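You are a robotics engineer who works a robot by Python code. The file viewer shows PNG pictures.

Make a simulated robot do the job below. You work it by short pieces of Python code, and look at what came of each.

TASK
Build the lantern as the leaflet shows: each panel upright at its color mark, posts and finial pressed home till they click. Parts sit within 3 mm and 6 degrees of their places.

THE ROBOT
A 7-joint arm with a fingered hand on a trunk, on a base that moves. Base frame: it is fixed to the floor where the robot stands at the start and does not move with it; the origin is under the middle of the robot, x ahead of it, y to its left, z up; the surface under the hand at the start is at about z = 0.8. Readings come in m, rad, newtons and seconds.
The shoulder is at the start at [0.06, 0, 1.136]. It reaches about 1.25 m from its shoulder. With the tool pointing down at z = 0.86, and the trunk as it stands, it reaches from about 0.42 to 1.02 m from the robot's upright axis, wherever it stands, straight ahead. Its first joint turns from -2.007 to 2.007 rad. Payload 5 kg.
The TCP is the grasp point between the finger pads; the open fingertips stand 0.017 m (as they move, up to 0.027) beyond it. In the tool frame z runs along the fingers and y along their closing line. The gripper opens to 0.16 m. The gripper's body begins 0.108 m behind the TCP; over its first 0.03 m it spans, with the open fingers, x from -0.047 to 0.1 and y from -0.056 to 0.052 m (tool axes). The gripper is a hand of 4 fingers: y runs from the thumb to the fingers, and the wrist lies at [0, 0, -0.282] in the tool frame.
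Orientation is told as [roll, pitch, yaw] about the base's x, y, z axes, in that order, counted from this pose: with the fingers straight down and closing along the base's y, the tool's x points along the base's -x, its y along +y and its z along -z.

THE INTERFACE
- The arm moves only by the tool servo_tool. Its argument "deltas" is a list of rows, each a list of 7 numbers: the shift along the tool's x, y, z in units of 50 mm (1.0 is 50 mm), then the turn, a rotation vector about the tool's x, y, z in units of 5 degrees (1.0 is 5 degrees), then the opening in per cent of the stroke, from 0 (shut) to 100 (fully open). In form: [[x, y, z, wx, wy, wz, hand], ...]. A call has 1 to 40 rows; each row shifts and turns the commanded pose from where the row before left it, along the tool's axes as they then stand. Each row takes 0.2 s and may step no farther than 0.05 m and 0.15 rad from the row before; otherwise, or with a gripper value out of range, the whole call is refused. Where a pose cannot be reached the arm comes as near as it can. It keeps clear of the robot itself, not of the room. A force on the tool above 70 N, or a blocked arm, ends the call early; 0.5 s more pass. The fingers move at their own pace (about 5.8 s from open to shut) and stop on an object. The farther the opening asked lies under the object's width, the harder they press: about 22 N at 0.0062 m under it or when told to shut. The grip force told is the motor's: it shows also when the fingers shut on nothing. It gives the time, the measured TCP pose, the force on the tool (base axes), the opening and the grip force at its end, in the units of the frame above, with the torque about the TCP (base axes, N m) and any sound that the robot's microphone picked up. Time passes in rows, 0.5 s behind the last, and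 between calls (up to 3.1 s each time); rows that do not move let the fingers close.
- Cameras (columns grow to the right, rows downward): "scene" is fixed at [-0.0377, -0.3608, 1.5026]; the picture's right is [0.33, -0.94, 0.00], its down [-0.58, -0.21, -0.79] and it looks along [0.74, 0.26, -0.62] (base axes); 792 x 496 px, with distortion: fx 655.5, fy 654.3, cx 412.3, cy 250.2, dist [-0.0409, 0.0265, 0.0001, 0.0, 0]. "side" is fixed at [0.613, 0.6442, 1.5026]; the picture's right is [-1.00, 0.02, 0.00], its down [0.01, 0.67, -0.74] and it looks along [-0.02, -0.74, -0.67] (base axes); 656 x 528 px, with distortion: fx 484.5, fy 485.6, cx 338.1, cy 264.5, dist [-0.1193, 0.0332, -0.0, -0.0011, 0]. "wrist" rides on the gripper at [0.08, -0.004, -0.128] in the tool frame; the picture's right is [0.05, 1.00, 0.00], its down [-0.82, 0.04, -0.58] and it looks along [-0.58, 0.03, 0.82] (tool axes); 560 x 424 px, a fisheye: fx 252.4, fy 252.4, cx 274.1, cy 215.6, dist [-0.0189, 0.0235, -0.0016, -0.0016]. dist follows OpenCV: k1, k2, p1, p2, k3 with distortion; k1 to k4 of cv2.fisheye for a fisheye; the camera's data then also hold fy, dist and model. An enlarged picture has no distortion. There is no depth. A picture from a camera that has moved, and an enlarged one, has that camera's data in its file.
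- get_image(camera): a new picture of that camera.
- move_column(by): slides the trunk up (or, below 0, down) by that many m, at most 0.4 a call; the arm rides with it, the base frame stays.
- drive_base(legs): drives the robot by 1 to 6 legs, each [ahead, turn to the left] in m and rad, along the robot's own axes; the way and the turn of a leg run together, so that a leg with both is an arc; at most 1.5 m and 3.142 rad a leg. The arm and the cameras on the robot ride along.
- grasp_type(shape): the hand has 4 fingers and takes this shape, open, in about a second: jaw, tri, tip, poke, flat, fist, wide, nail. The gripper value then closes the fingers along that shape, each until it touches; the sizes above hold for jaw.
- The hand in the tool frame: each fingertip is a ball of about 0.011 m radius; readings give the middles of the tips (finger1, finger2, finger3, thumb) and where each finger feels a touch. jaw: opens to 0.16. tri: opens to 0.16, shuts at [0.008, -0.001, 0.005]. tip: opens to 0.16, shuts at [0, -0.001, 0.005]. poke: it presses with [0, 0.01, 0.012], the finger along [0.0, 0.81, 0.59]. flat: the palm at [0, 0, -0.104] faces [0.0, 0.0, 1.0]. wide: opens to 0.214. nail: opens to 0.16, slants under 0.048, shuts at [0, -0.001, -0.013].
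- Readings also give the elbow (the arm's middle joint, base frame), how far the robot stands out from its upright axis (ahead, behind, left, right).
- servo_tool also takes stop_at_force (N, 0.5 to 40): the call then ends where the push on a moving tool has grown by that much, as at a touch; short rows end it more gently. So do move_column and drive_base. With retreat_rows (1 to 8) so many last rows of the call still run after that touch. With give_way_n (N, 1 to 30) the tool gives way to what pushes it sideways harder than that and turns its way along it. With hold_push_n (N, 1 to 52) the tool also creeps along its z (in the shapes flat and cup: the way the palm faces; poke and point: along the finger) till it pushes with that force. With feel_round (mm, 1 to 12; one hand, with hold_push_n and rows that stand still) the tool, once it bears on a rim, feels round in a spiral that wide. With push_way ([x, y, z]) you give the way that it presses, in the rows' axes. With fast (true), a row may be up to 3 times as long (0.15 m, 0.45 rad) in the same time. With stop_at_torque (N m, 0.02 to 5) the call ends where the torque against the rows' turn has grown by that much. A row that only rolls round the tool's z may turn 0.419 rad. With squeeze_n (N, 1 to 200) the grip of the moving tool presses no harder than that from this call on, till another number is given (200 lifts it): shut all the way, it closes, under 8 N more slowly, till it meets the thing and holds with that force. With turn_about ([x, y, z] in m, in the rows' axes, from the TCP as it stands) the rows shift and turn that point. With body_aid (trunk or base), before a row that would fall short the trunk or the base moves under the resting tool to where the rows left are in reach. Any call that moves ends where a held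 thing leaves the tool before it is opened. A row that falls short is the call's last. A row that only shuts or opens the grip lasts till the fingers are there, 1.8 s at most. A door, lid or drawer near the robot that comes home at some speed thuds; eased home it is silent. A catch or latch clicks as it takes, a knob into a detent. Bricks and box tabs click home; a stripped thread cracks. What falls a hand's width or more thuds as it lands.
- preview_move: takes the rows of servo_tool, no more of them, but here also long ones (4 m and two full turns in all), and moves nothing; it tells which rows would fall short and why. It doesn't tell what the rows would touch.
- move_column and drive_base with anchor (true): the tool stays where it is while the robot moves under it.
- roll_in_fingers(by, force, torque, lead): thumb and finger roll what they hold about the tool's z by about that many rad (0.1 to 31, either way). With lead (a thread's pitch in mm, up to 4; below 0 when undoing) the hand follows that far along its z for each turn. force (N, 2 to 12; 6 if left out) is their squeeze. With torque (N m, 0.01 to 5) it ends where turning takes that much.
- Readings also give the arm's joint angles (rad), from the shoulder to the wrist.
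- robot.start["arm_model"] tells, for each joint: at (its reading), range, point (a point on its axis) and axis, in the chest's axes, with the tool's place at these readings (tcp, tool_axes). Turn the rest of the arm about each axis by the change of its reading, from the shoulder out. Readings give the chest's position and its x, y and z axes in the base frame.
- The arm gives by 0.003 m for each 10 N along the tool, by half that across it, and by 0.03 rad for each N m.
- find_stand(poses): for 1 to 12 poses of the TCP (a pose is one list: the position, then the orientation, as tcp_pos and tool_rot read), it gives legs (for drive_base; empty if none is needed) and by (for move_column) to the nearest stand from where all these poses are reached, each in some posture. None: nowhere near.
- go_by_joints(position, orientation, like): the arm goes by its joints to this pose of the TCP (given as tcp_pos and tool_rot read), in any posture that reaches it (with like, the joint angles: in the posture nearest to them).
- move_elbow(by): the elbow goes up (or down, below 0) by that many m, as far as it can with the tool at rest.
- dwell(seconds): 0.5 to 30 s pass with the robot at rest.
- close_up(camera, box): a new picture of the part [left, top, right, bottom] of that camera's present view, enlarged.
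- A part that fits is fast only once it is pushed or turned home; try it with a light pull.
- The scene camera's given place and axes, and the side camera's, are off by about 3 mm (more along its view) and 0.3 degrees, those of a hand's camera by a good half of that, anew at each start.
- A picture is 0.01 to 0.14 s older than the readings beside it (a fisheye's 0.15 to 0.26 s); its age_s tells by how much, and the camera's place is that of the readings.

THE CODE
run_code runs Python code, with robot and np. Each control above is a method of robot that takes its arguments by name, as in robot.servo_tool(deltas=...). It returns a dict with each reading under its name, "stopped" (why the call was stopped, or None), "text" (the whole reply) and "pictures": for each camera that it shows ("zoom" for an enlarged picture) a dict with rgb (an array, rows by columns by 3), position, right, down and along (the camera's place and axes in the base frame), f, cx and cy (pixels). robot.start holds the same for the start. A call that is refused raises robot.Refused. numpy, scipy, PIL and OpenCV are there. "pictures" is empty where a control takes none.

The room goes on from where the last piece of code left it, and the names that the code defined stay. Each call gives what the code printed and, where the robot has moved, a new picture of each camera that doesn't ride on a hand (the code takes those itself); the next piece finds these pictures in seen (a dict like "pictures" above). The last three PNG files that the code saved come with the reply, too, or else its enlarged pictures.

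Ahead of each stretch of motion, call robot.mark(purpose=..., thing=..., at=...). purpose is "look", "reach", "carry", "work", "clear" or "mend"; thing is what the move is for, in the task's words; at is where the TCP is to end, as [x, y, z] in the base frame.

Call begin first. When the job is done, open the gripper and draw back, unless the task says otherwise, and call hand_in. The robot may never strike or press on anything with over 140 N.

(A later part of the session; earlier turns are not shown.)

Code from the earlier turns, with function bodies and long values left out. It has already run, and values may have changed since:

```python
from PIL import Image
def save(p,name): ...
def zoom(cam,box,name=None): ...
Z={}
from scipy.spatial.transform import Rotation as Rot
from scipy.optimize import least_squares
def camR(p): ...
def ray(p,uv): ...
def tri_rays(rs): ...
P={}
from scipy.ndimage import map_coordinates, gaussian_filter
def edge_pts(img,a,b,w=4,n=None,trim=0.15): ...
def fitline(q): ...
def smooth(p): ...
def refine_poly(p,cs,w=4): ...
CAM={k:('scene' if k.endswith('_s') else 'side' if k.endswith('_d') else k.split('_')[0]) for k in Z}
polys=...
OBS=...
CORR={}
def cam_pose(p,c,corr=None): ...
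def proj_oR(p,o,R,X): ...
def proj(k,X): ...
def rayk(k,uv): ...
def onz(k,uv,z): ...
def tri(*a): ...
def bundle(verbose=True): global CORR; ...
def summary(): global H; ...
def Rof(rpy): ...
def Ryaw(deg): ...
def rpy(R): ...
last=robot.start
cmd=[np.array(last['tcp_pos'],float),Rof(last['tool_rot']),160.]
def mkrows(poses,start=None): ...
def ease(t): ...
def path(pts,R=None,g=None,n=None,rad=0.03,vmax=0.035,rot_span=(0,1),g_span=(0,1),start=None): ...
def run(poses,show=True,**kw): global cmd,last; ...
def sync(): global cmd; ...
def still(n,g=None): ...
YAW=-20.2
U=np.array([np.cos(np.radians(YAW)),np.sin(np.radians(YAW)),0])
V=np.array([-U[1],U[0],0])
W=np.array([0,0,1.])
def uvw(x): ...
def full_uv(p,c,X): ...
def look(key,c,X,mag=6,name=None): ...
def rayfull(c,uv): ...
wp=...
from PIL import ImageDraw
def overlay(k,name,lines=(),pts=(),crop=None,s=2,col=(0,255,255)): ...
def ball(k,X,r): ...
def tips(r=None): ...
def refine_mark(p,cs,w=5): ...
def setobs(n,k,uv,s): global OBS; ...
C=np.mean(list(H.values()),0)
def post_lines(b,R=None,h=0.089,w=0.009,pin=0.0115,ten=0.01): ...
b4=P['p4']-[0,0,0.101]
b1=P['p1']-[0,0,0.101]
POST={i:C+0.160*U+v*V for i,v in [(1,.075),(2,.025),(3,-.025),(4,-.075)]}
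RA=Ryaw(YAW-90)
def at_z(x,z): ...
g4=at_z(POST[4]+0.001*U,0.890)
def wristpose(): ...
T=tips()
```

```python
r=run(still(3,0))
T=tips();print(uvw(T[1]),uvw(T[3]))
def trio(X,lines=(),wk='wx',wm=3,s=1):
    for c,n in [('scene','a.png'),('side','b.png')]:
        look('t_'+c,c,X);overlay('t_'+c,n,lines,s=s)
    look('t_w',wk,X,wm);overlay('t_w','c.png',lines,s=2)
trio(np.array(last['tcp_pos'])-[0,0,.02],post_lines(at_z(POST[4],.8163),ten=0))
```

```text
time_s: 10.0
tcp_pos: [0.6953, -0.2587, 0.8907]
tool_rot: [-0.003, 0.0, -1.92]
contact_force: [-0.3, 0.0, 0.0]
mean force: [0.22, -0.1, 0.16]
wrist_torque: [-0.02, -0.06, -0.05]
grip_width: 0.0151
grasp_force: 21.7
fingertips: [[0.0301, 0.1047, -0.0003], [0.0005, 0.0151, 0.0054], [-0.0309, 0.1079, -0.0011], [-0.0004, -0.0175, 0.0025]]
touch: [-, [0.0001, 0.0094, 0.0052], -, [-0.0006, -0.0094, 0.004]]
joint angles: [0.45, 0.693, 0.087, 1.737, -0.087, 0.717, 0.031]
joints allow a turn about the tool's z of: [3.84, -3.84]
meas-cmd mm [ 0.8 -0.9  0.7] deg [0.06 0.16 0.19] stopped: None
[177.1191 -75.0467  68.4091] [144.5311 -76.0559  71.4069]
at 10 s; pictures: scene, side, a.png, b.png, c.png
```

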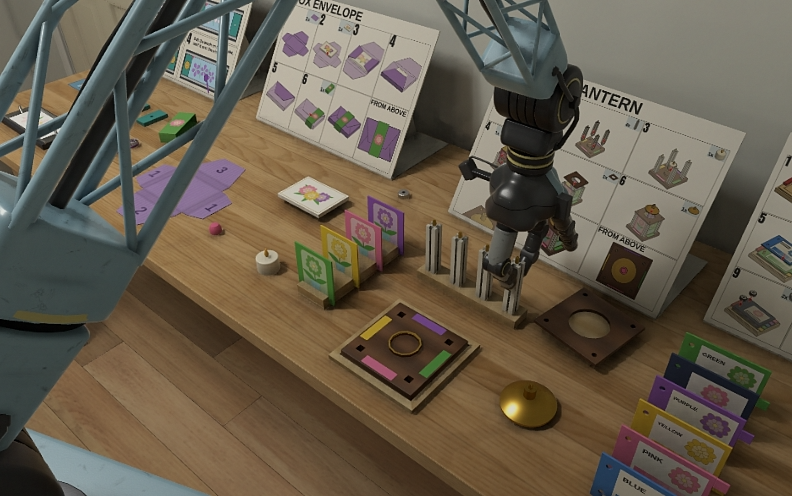

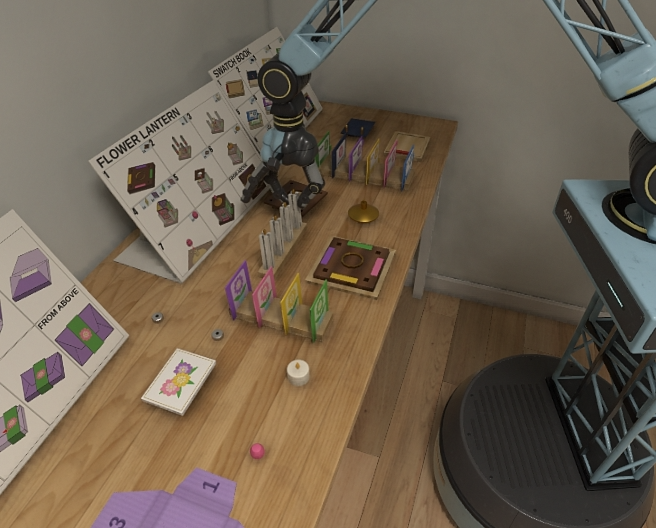

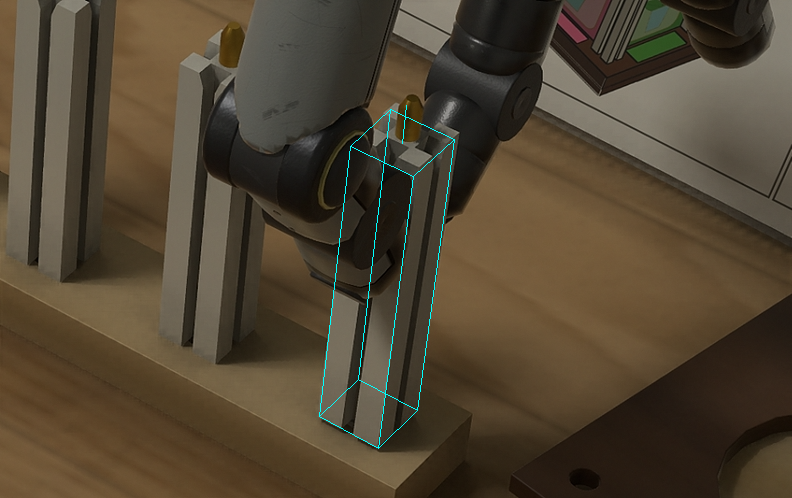

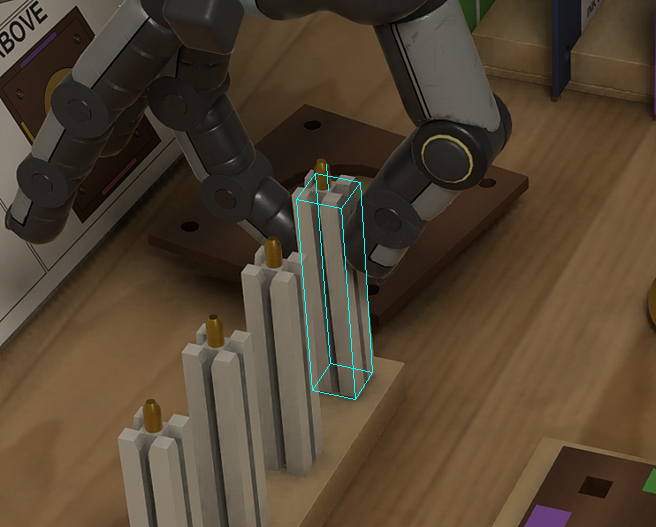

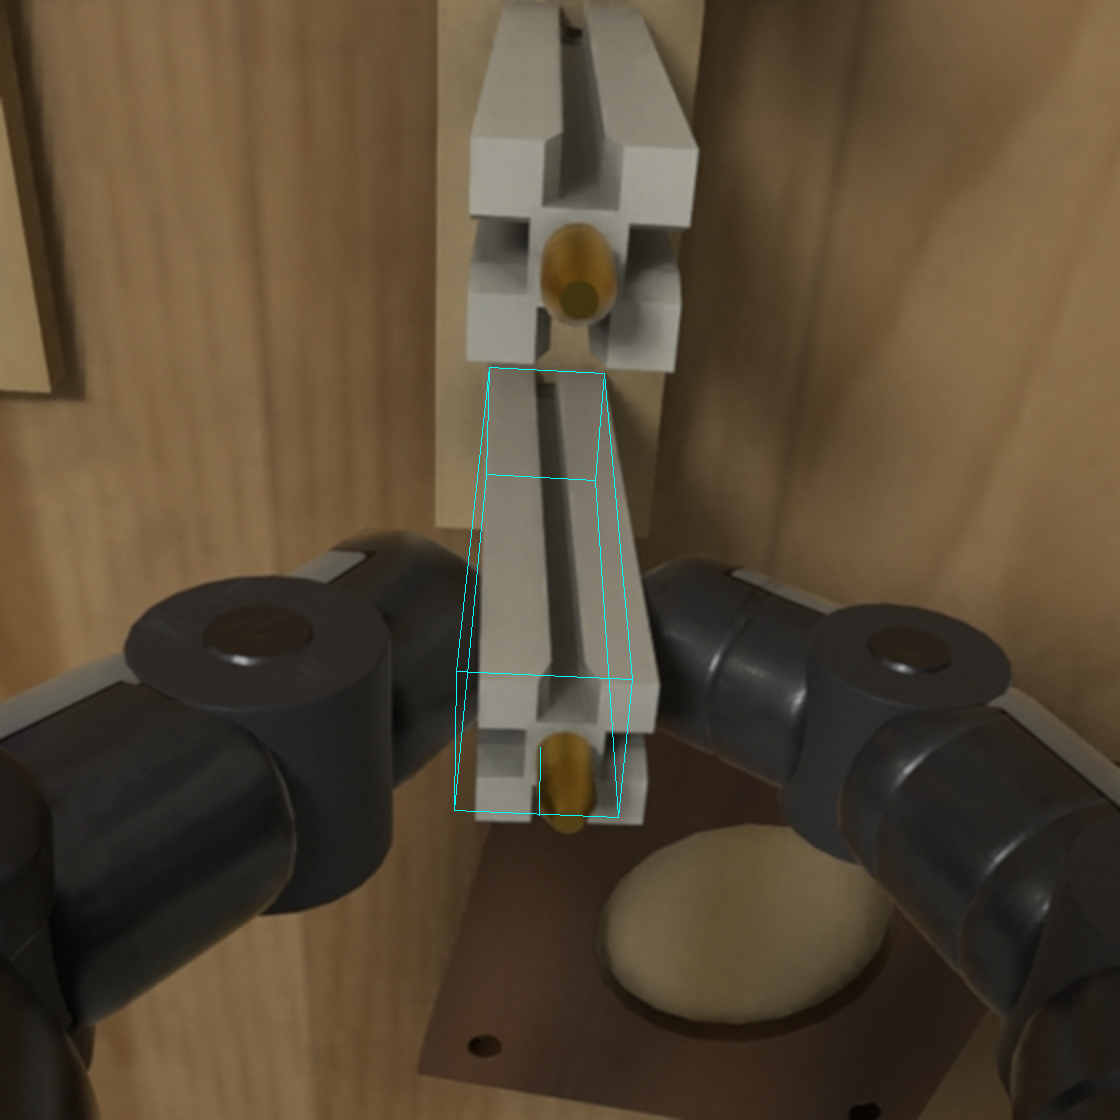

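```python
robot.mark(purpose='carry',thing='first post',at=[float(a) for a in at_z(H['GK'],0.891)])
hv=at_z(H['GK'],0.915)
ps=path([at_z(cmd[0],0.955),at_z(hv,0.955),hv],n=18,rad=0.035)
r=run(ps+[ps[-1]])
bb=at_z(last['tcp_pos'],last['tcp_pos'][2]-0.074)
trio(bb+[0,0,.03],post_lines(bb),wk='w3')
```

```text
time_s: 14.0
tcp_pos: [0.5109, -0.1591, 0.9139]
tool_rot: [-0.004, 0.0, -1.92]
contact_force: [0.4, 0.4, 0.6]
wrist_torque: [0.0, 0.03, 0.04]
grip_width: 0.0151
grasp_force: 21.7
fingertips: [[0.0304, 0.0955, 0.0054], [0.0005, 0.0151, 0.0054], [-0.03, 0.0986, 0.0039], [-0.0004, -0.0175, 0.0025]]
touch: [-, [-0.0002, 0.0088, 0.0045], -, [0.0002, -0.0087, 0.0037]]
joint angles: [0.415, 0.38, 0.086, 2.272, -0.068, 0.494, 0.073]
joints allow a turn about the tool's z of: [4.014, -4.014]
meas-cmd mm [-0.6 -0.6 -1.1] deg [0.08 0.22 0.19] stopped: None
at 14 s; pictures: scene, side, a.png, b.png, c.png
```

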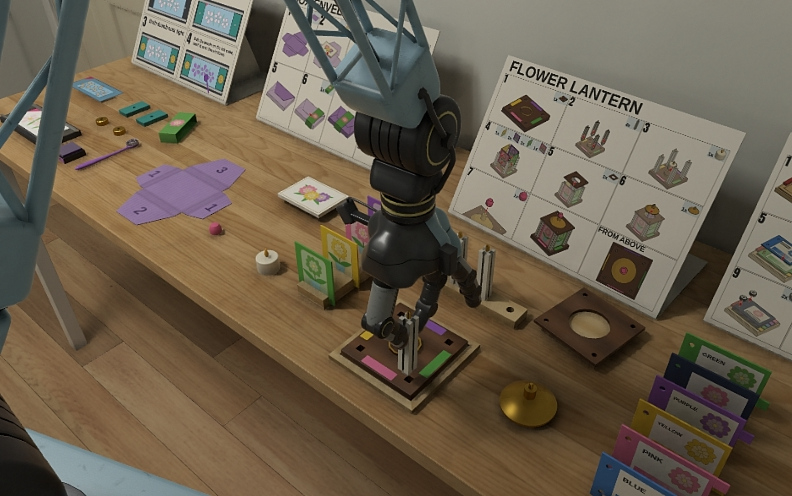

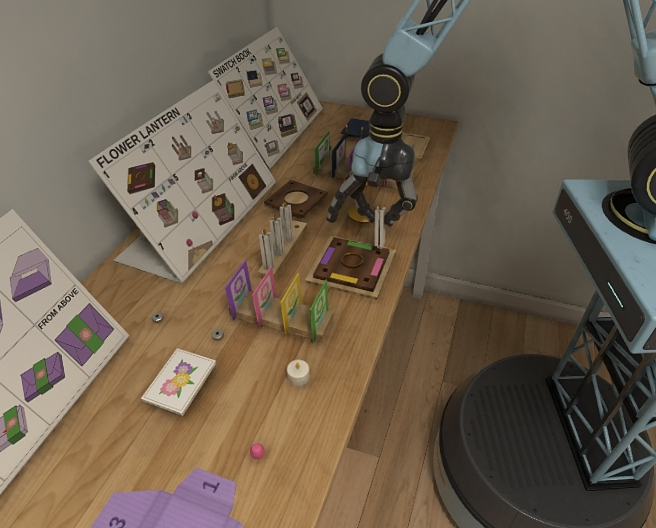

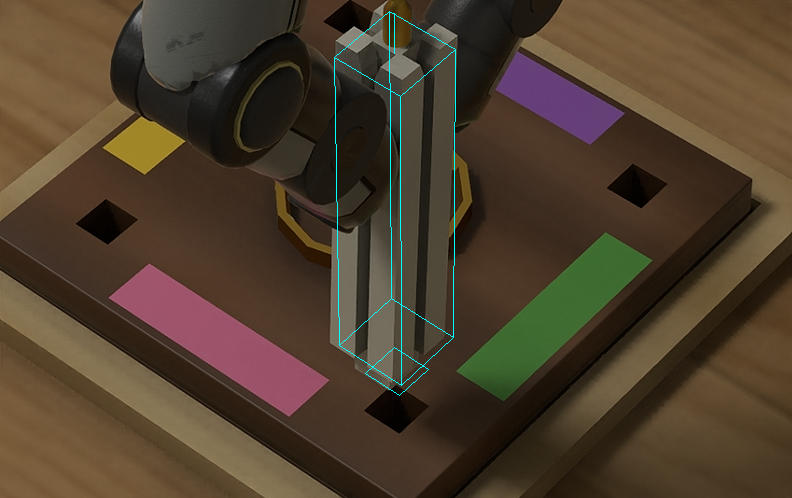

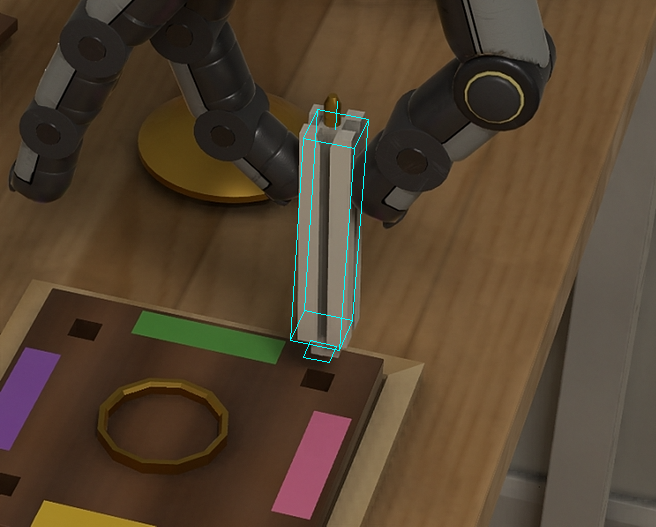

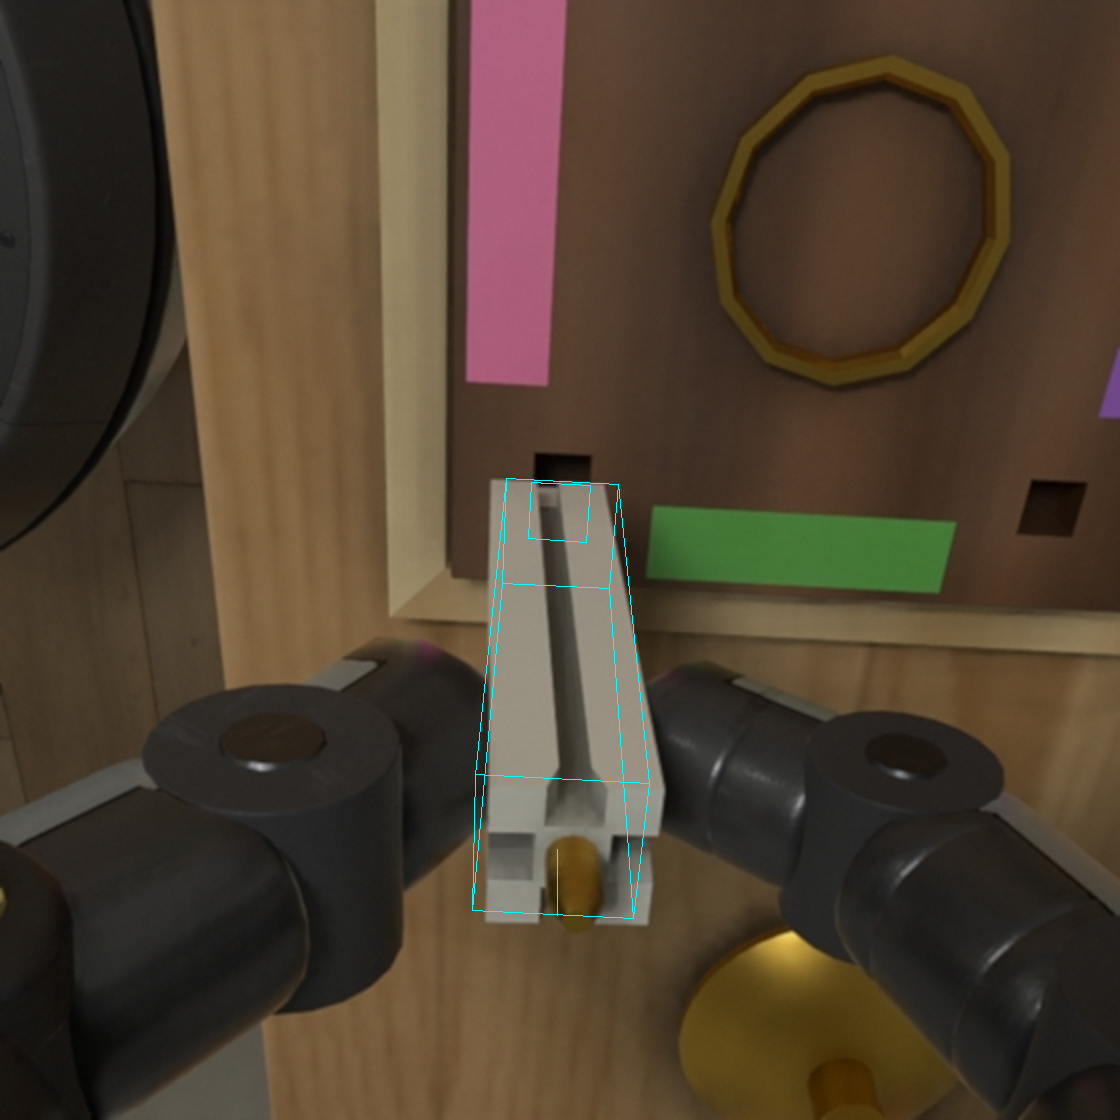

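```python
RB=np.stack([U,V,W],1)
def search(img,uv,n,w,minG=2.0):
    ss=np.arange(-w,w+.01,.25);t=np.stack([n[:,1],-n[:,0]],1);v=0
    for o in(-1,0,1):
        q=uv[:,None]+ss[None,:,None]*n[:,None]+o*t[:,None]
        v=v+np.stack([map_coordinates(img[...,k],[q[...,1],q[...,0]],order=1,mode='nearest') for k in range(3)],-1)/3
    g=gaussian_filter(np.linalg.norm(np.gradient(v,axis=1),axis=2)*4,(0,1.5))
    pk=np.zeros_like(g,bool);pk[:,1:-1]=(g[:,1:-1]>=g[:,:-2])&(g[:,1:-1]>=g[:,2:])
    sc=np.where(pk&(g>minG),np.minimum(g,25)*np.exp(-.5*(ss/(.7*w))**2),0);j=sc.argmax(1)
    ok=(sc.max(1)>0)&(uv[:,0]>3)&(uv[:,1]>3)&(uv[:,0]<img.shape[1]-4)&(uv[:,1]<img.shape[0]-4)
    return uv+ss[j,None]*n,ok
def samples(edges,step=0.0015):
    X=[];T=[];N=[]
    for a,b,ns in edges:
        a=np.array(a,float);b=np.array(b,float);L=np.linalg.norm(b-a);n=max(2,int(L/step))
        for f in (np.arange(n)+.5)/n: X.append(a+f*(b-a));T.append((b-a)/L);N.append([ns[0],ns[-1]])
    return np.array(X),np.array(T),np.array(N,float)
def fit_pose(edges,b,R,keys,ws=(7,5,3,2,2),fixrot=False,prior=(.004,.06),mask=None,step=0.0015):
    X,T,N=samples(edges,step);imgs={k:smooth(Z[k]) for k in keys};x=np.zeros(6);b=np.array(b,float)
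    pose=lambda x:(b+x[:3],Rot.from_rotvec(x[3:]).as_matrix()@R)
    pr=np.array([prior[0]]*3+[1e-5 if fixrot else prior[1]]*3) if len(prior)==2 else np.array(prior)
    for w in ws:
        bb,RR=pose(x);M={}
        for k in keys:
            o,_=cam_pose(Z[k],CAM[k]);Xw=bb+X@RR.T;vd=o-Xw;vd/=np.linalg.norm(vd,axis=1)[:,None]
            vis=(np.einsum('nij,nj->ni',N@RR.T,vd)>0.05).any(1)
            if mask: vis&=mask(k,X,Xw)
            uv=proj(k,Xw);t=proj(k,Xw+1e-4*T@RR.T)-uv;t/=np.linalg.norm(t,axis=1)[:,None];n=np.stack([-t[:,1],t[:,0]],1)
            e,ok=search(imgs[k],uv,n,w);m=vis&ok;M[k]=(X[m],e[m],n[m])
        def f(x):
            bb,RR=pose(x);return np.concatenate([((proj(k,bb+Xm@RR.T)-e)*n).sum(1) for k,(Xm,e,n) in M.items()]+[np.tile(x/pr,1)*0.5])
        s=least_squares(f,x,loss='cauchy',f_scale=max(.5,w/4),x_scale=[.001]*3+[.01]*3);x=s.x
    bb,RR=pose(x)
    print(' fit',{k:(len(Xm),round(float(np.mean(np.abs(((proj(k,bb+Xm@RR.T)-e)*n).sum(1))<.8)),2)) for k,(Xm,e,n) in M.items() if len(Xm)})
    return bb,RR
def resect(keys,ws=(7,4,2)):
    wk=CAM[keys[0]];ed=[(P[k+str(i)],P[k+str((i+1)%4)],[W]) for k in polys for i in range(4)]
    X,T,_=samples(ed);imgs={k:smooth(Z[k]) for k in keys};x=np.zeros(6)
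    for w in ws:
        CORR[wk]=x;M={}
        for k in keys:
            uv=proj(k,X);t=proj(k,X+1e-4*T)-uv;t/=np.linalg.norm(t,axis=1)[:,None];n=np.stack([-t[:,1],t[:,0]],1)
            e,ok=search(imgs[k],uv,n,w,6);M[k]=(X[ok],e[ok],n[ok])
        def f(x):
            CORR[wk]=x;return np.concatenate([((proj(k,Xm)-e)*n).sum(1) for k,(Xm,e,n) in M.items()]+[np.tile(x/np.array([.0007]*3+[.0015]*3)*.3,25)])
        x=least_squares(f,x,loss='cauchy',f_scale=max(.5,w/4),x_scale=.001).x
    CORR[wk]=x;print(' resect',wk,(x[:3]*1000).round(2),np.degrees(x[3:]).round(2),'inl',np.mean(np.abs(f(x)[:-150])<.8).round(2))
def post_edges(h=0.090,w=0.009,g=0.0019,gt=0.003):
    E=[]
    for q in range(4):
        Q=Rot.from_euler('z',90*q,degrees=True).as_matrix();nx=Q@[1,0,0];ny=Q@[0,1,0];A=lambda *v:Q@np.array(v)
        E.append((A(w,w,0),A(w,w,h),[nx,ny]))
        for s in(-1,1):
            E.append((A(w,s*g,0.002),A(w,s*g,h-.007),[nx]))
            E.append((A(w,s*g,0),A(w,s*w,0),[nx]));E.append((A(w,s*gt,h),A(w,s*w,h),[nx,W]))
    return E
def init_from(pts,b,R):
    def f(x):
        RR=Rot.from_rotvec(x[3:]).as_matrix()@R
        return np.concatenate([proj(k,b+x[:3]+RR@np.array(X))-uv for k,X,uv in pts]+[x[3:]*5])
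    s=least_squares(f,np.zeros(6),x_scale=.001);print(' init res',s.fun.round(1));return b+s.x[:3],Rot.from_rotvec(s.x[3:]).as_matrix()@R
def tilt(R): return np.degrees(Rot.from_matrix(RB.T@R).as_rotvec())
look('w3_b','w3',C,2.2,'c.png')
resect(['t_w','w3_b'])
Rg=Rot.from_rotvec(np.radians(2.2)*V).as_matrix()@RB;bg=bb-0.002*U+[0,0,.001]
for h in(.088,.089,.090):
    pb,pR=fit_pose(post_edges(h),bg,Rg,['t_scene','t_side','t_w'],ws=(5,4,3,2,2));print(h,uvw(pb),tilt(pR))
pb2,pR2=fit_pose(post_edges(),pb,pR,['t_scene','t_side'],ws=(3,2,2));print(uvw(pb2),tilt(pR2))
overlay('t_scene','a.png',post_lines(pb,pR,h=.09),crop=[280,0,520,450],s=2);overlay('t_side','b.png',post_lines(pb,pR,h=.09),crop=[250,80,420,420],s=3)
```

```text
resect w3 [ 0.06  0.77 -3.01] [-0.02 -0.01  0.09] inl 0.99
 fit {'t_scene': (343, 0.96), 't_side': (367, 0.97), 't_w': (225, 0.55)}
0.088 [-47.9516 -45.0567  25.2299] [ 0.0396  2.4571 -0.0851]
 fit {'t_scene': (344, 0.98), 't_side': (376, 0.98), 't_w': (231, 0.49)}
0.089 [-47.9126 -45.0642  26.2385] [ 0.0161  2.4703 -0.0644]
 fit {'t_scene': (365, 0.98), 't_side': (387, 0.98), 't_w': (233, 0.53)}
0.09 [-47.9586 -45.0685  25.244 ] [ 0.0187  2.4718 -0.0766]
 fit {'t_scene': (364, 0.98), 't_side': (386, 0.99)}
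[-47.9776 -45.0866  25.2566] [ 0.0149  2.4788 -0.0997]
at 14 s; pictures: c.png, a.png, b.png
```

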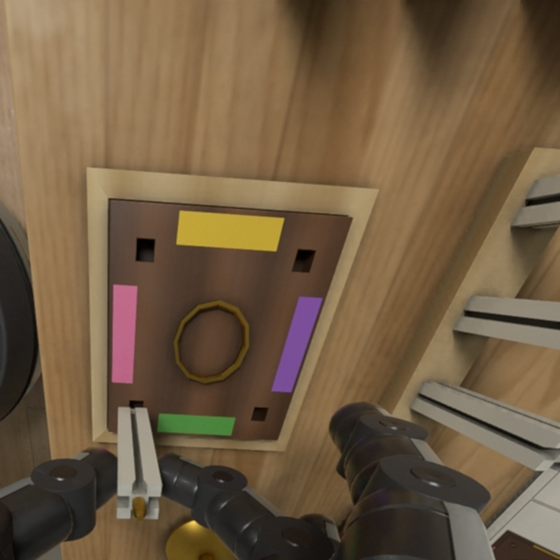

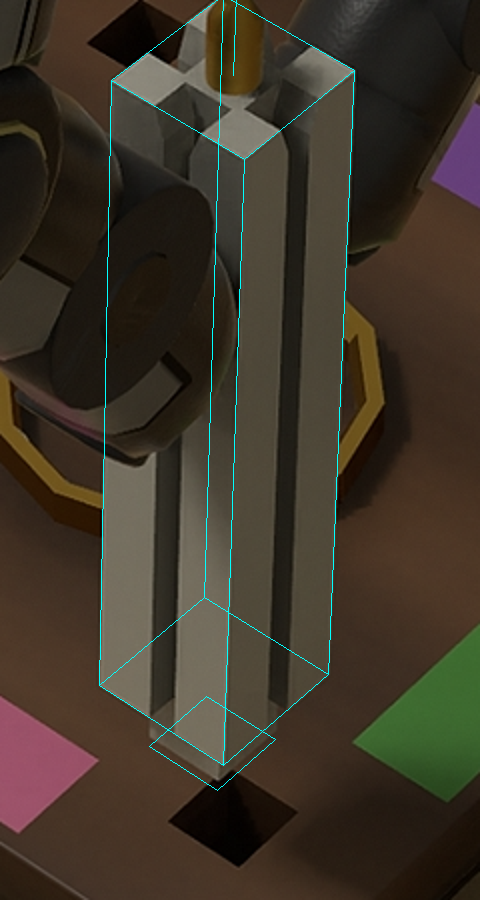

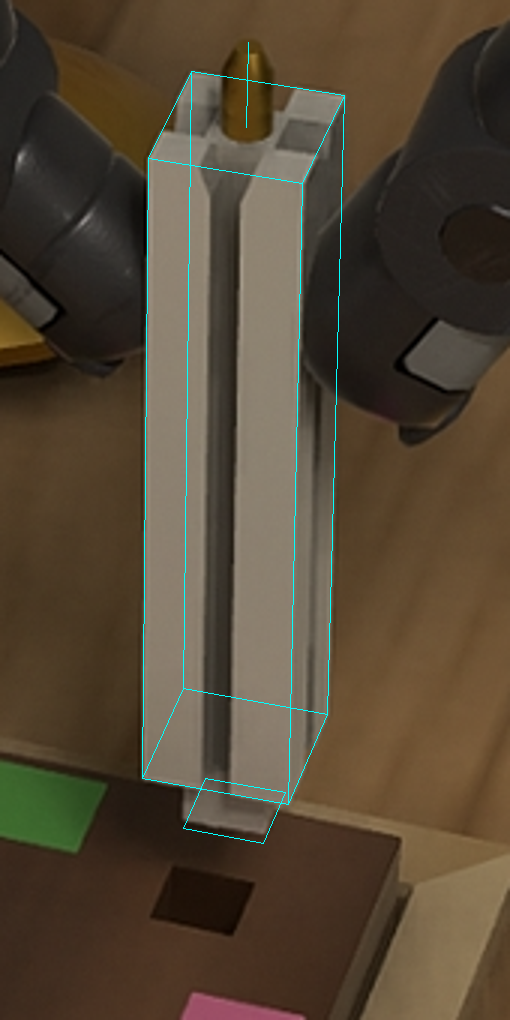

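```python
def corrected(b,R,bt,Rt):
    """commanded pose that takes the held thing from (b,R) to (bt,Rt)"""
    D=Rt@R.T;return bt+D@(cmd[0]-b),D@cmd[1]
def meas_post(b,R,ws=(6,4,3,2,2),pics=True):
    for c in('scene','side'): look('t_'+c,c,b+[0,0,.04])
    b,R=fit_pose(post_edges(),b,R,['t_scene','t_side'],ws=ws);print(' post uvw',uvw(b).round(2),'tilt',tilt(R).round(2))
    if pics:
        ims=[]
        for c,s in(('scene',2),('side',2)):
            u=proj('t_'+c,b)[0];ims.append(overlay('t_'+c,None,post_lines(b,R,h=.09,ten=0),crop=[u-140,0,u+140,498],s=s))
        im=Image.new('RGB',(sum(i.width for i in ims),ims[0].height));im.paste(ims[0],(0,0));im.paste(ims[1],(ims[0].width,0));im.save('a.png')
    return b,R
bt=H['GK']+[0,0,0.0125]
q,Q=corrected(pb2,pR2,bt,RB)
ps=path([q],R=Q,n=4);r=run(ps+[ps[-1]])
pb,pR=meas_post(bt,RB)
```

```text
time_s: 15.1
tcp_pos: [0.5098, -0.1582, 0.9013]
tool_rot: [0.036, -0.002, -1.918]
contact_force: [0.2, 0.4, -0.7]
wrist_torque: [-0.01, -0.03, 0.02]
grip_width: 0.0151
grasp_force: 21.6
fingertips: [[0.0304, 0.0955, 0.0054], [0.0005, 0.0151, 0.0054], [-0.03, 0.0986, 0.0039], [-0.0004, -0.0175, 0.0025]]
touch: [-, [0.0003, 0.0098, 0.0045], -, [0.0006, -0.0095, 0.0042]]
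joint angles: [0.403, 0.389, 0.075, 2.307, -0.079, 0.408, 0.086]
joints allow a turn about the tool's z of: [4.014, -4.189]
meas-cmd mm [-1.6  0.1 -1. ] deg [0.05 0.42 0.21] stopped: None
 fit {'t_scene': (369, 0.97), 't_side': (389, 1.0)}
 post uvw [-45.83 -44.62  12.3 ] tilt [-0.06  0.03 -0.14]
at 15 s; pictures: scene, side, a.png
```

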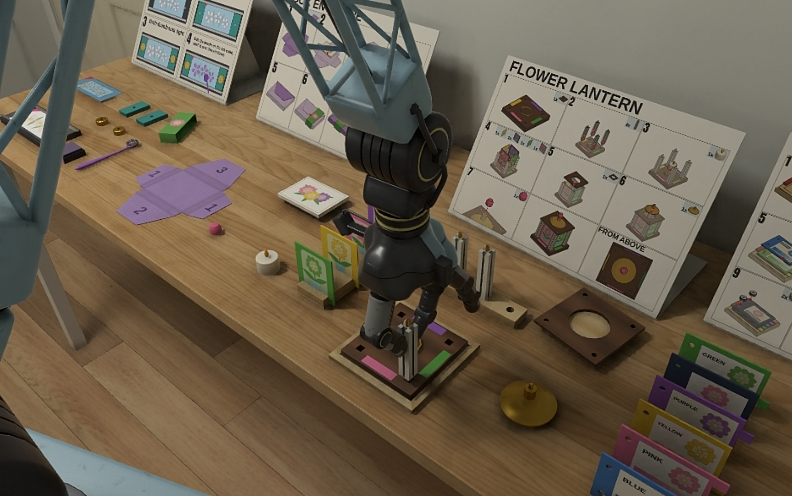

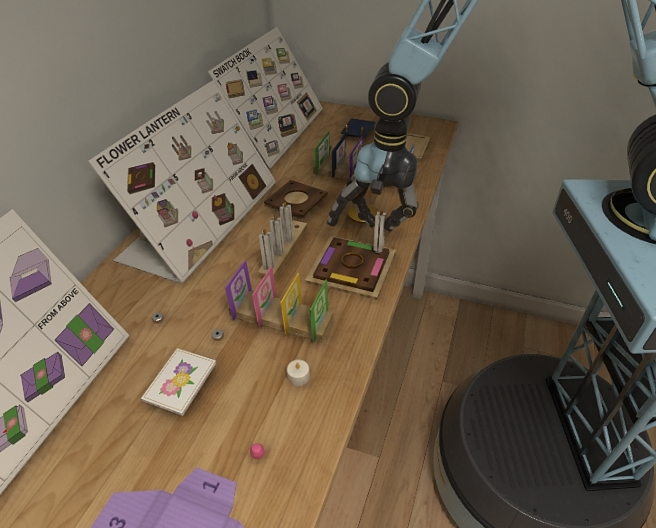

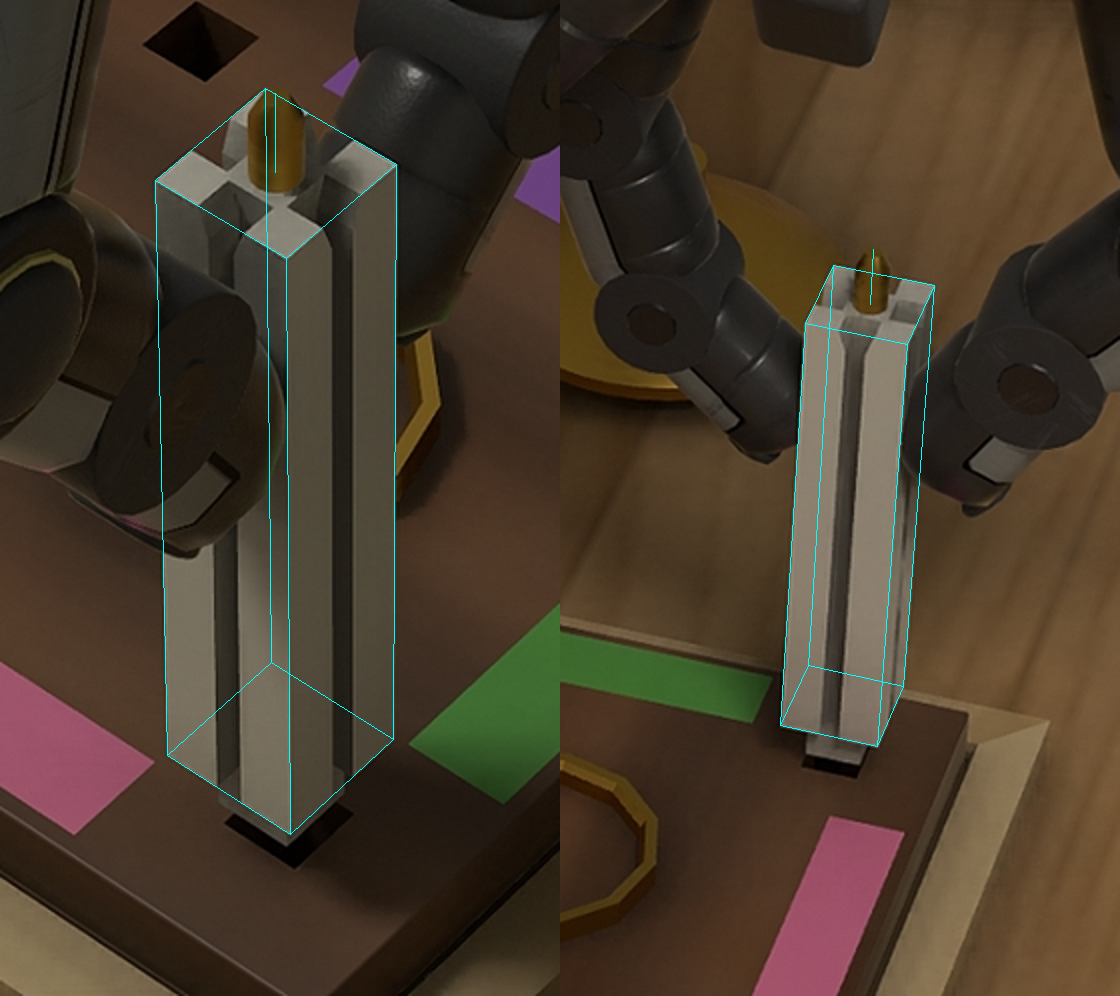

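```python
d=H['GK']-pb;d[2]=0
p0=cmd[0]+d*0.8
ps=[(p0-[0,0,z],cmd[1],0) for z in(0.001,0.002,0.004,0.006,0.008,0.010,0.012,0.014)]
r=run(ps,stop_at_force=6)
pb,pR=meas_post(H['GK']+[0,0,0.0123-(0.9013-last['tcp_pos'][2])],RB)
```

```text
time_s: 17.0
tcp_pos: [0.5124, -0.1597, 0.8889]
tool_rot: [0.036, -0.002, -1.918]
contact_force: [-1.3, 0.8, 2.6]
wrist_torque: [0.03, -0.01, 0.04]
grip_width: 0.0151
grasp_force: 22.2
fingertips: [[0.0304, 0.0955, 0.0054], [-0.0003, 0.0156, 0.0048], [-0.03, 0.0986, 0.0039], [-0.0004, -0.0175, 0.0025]]
touch: [-, [0.0003, 0.0097, 0.0048], -, [-0.0001, -0.0094, 0.0044]]
joint angles: [0.4, 0.417, 0.07, 2.307, -0.082, 0.38, 0.089]
joints allow a turn about the tool's z of: [4.014, -4.189]
heard: snap
meas-cmd mm [ 0.5 -0.8  0.6] deg [0.05 0.42 0.21] stopped: None
 fit {'t_scene': (360, 0.99), 't_side': (393, 0.99)}
 post uvw [-45.04 -45.2    0.02] tilt [ 0.03  0.1  -0.07]
at 17 s; pictures: scene, side, a.png
```

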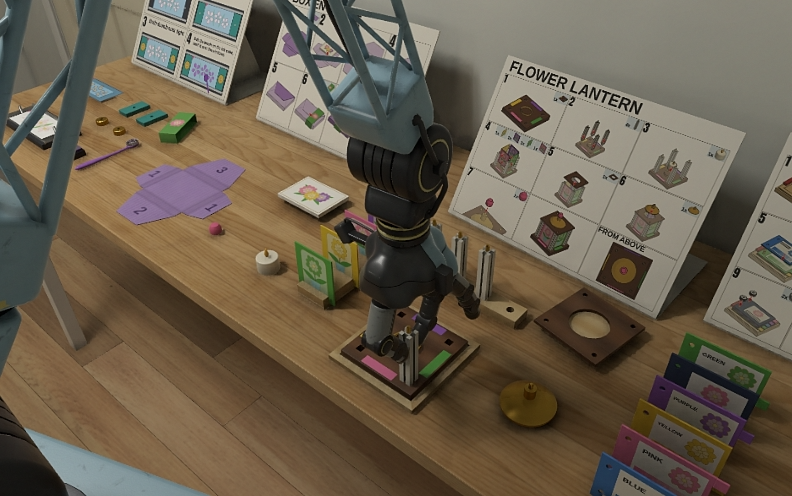

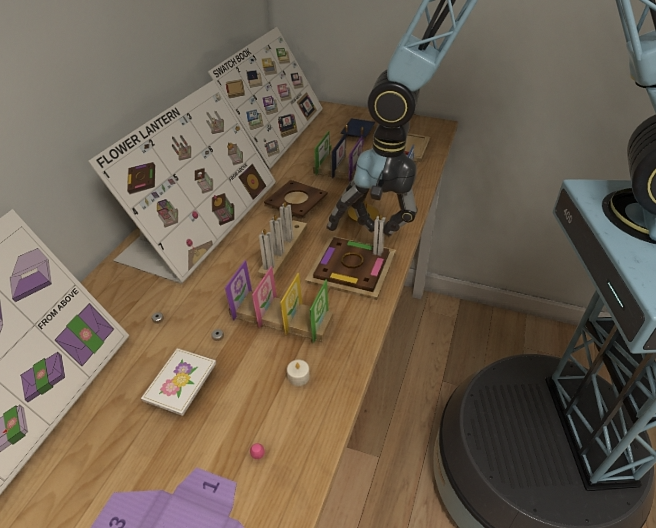

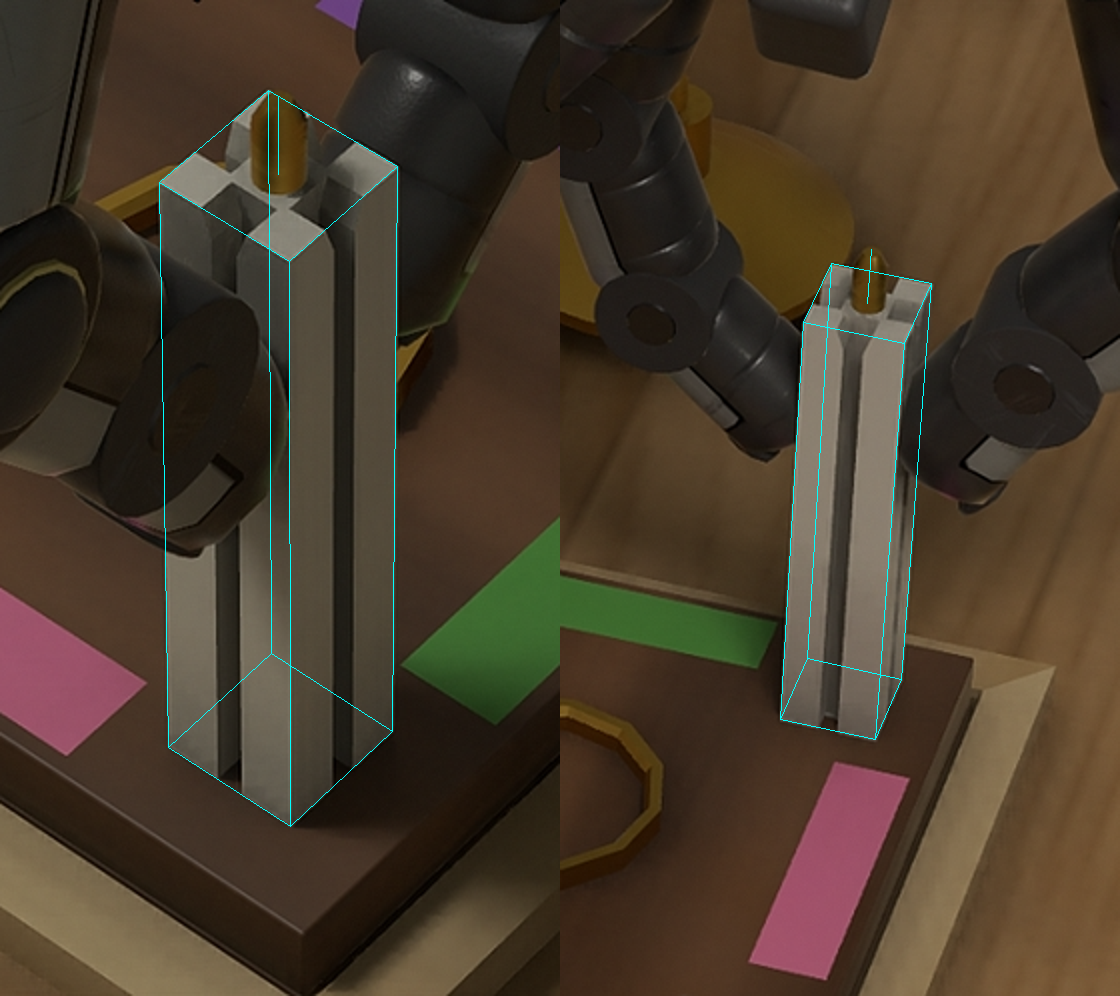

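```python
robot.mark(purpose='work',thing='first post',at=[float(a) for a in cmd[0]+[0,0,.002]])
p0=cmd[0].copy()
r=run([(p0+[0,0,z],cmd[1],0) for z in(0.001,0.002,0.002,0.002)],stop_at_force=6)
pb,pR=meas_post(H['GK'],RB)
def meas_base(keys=None):
    if keys is None:
        look('b_scene','scene',C,4.5);look('b_side','side',C,6);keys=['b_scene','b_side']
    ed=[(RB.T@(P[k+str(i)]-C),RB.T@(P[k+str((i+1)%4)]-C),[W]) for k in 'YVGK' for i in range(4)]
    b,R=fit_pose(ed,C,RB,keys,ws=(6,4,3,2));print(' base',uvw(b).round(2),tilt(R).round(2));return b,R
meas_base();
```

```text
time_s: 18.1
tcp_pos: [0.5111, -0.1603, 0.8892]
tool_rot: [0.036, -0.002, -1.918]
contact_force: [0.0, 0.7, -0.1]
mean force: [0.11, -0.25, -0.91]
wrist_torque: [-0.04, 0.01, -0.03]
grip_width: 0.0151
grasp_force: 22.4
fingertips: [[0.0304, 0.0955, 0.0054], [0.0004, 0.0153, 0.0052], [-0.03, 0.0986, 0.0039], [-0.0004, -0.0175, 0.0025]]
touch: [-, [-0.0006, 0.0086, 0.0044], -, [0.0004, -0.0089, 0.0036]]
joint angles: [0.401, 0.415, 0.07, 2.309, -0.082, 0.38, 0.087]
joints allow a turn about the tool's z of: [4.014, -4.189]
meas-cmd mm [-0.8 -1.4 -1.1] deg [0.05 0.42 0.21] stopped: None
 fit {'t_scene': (364, 0.98), 't_side': (391, 0.99)}
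 post uvw [-45.6  -45.69   0.09] tilt [ 0.    0.11 -0.06]
 fit {'b_scene': (278, 0.96), 'b_side': (368, 1.0)}
 base [-0.56 -0.49 -0.02] [-0.03  0.05 -0.01]
at 18 s; pictures: scene, side, a.png
```

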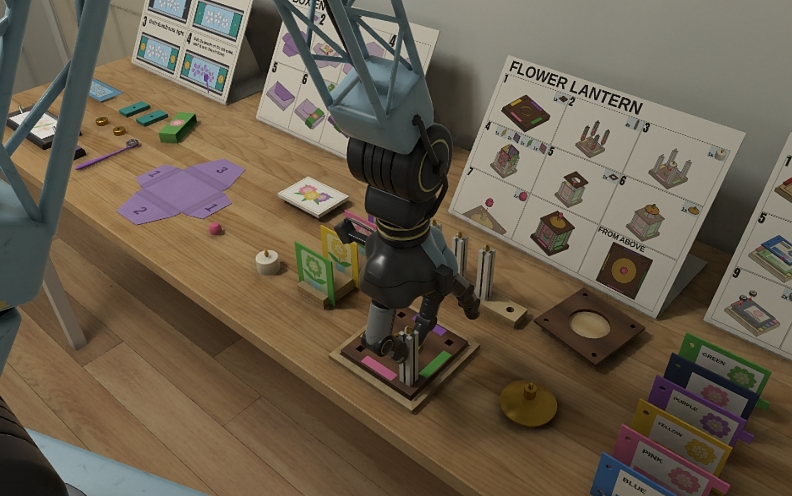

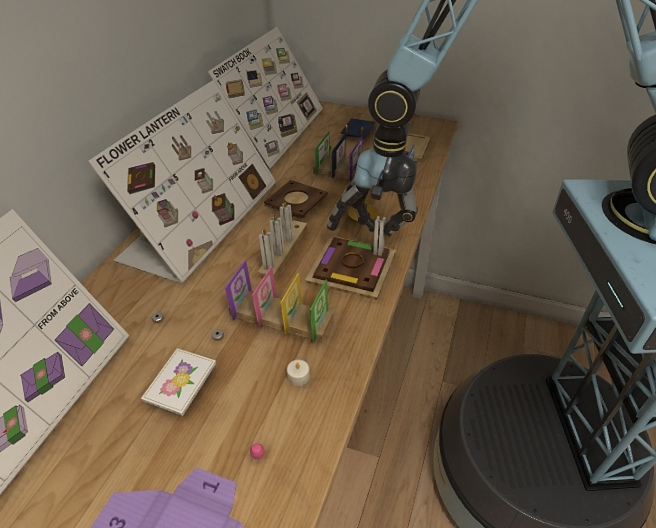

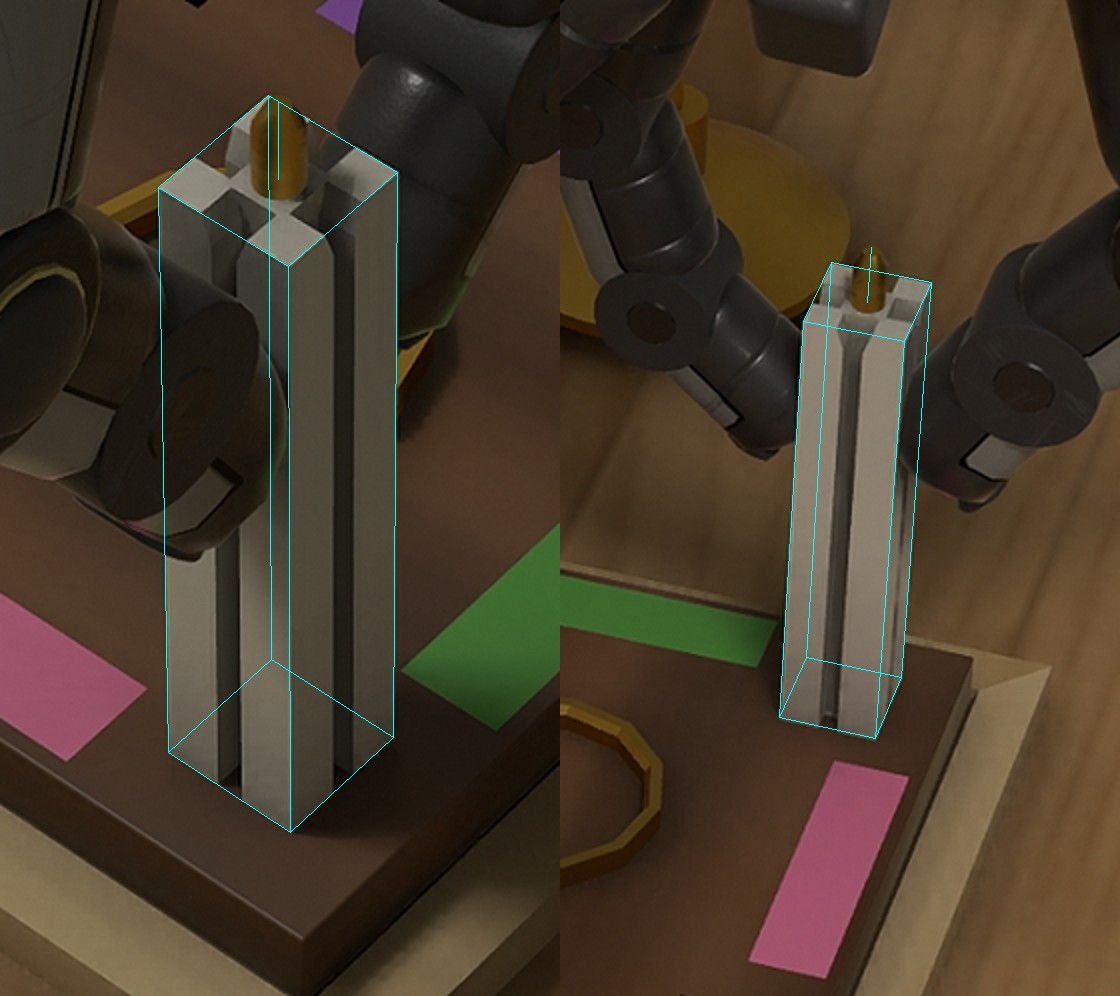

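```python
def release_and_reach(prev,thing,tgt,R,g_rel=34,g_end=30,zc=0.955,n=16,rad=0.03,**kw):
    robot.mark(purpose='clear',thing=prev,at=[float(a) for a in at_z(cmd[0],zc)])
    run(still(1,g_rel),show=False)
    robot.mark(purpose='reach',thing=thing,at=[float(a) for a in tgt])
    ps=path([at_z(cmd[0],zc),at_z(tgt,zc),tgt],R=R,g=g_end,n=n,rad=rad,rot_span=(.25,.75),g_span=(.3,.7))
    return run(ps+[ps[-1]],**kw)
def post_grasp(i): return at_z(POST[i]-0.0003*U+0.0003*V,0.890)
r=release_and_reach('first post','second post',post_grasp(3),RA,g_rel=32,g_end=32,zc=0.965)
pb,pR=meas_post(at_z(POST[3],.8163),RB);print('tcp',uvw(np.array(last['tcp_pos'])))
Bc,BR=meas_base()
```

```text
meas-cmd mm [-0.7 -1.3 -0.8] deg [0.05 0.42 0.21] stopped: None
time_s: 23.3
tcp_pos: [0.7087, -0.211, 0.8894]
tool_rot: [-0.003, 0.0, -1.922]
contact_force: [-0.2, -0.8, -0.1]
wrist_torque: [0.01, -0.01, 0.0]
grip_width: 0.0336
grasp_force: 0.1
fingertips: [[0.0295, 0.1254, -0.0146], [-0.0003, 0.0256, 0.0056], [-0.0304, 0.124, -0.0151], [-0.0001, -0.0299, 0.003]]
joint angles: [0.375, 0.693, 0.084, 1.742, -0.082, 0.714, 0.103]
joints allow a turn about the tool's z of: [3.84, -3.84]
meas-cmd mm [-2.  -0.9 -0.6] deg [0.06 0.16 0.08] stopped: None
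 fit {'t_scene': (394, 0.98), 't_side': (387, 0.99)}
 post uvw [160.08 -24.99  -1.22] tilt [ 0.03  0.01 -0.25]
tcp [158.1422 -26.2041  72.5544]
 fit {'b_scene': (368, 1.0), 'b_side': (368, 1.0)}
 base [-0.54 -0.5  -0.03] [-0.02  0.01 -0.  ]
at 23 s; pictures: scene, side, a.png
```

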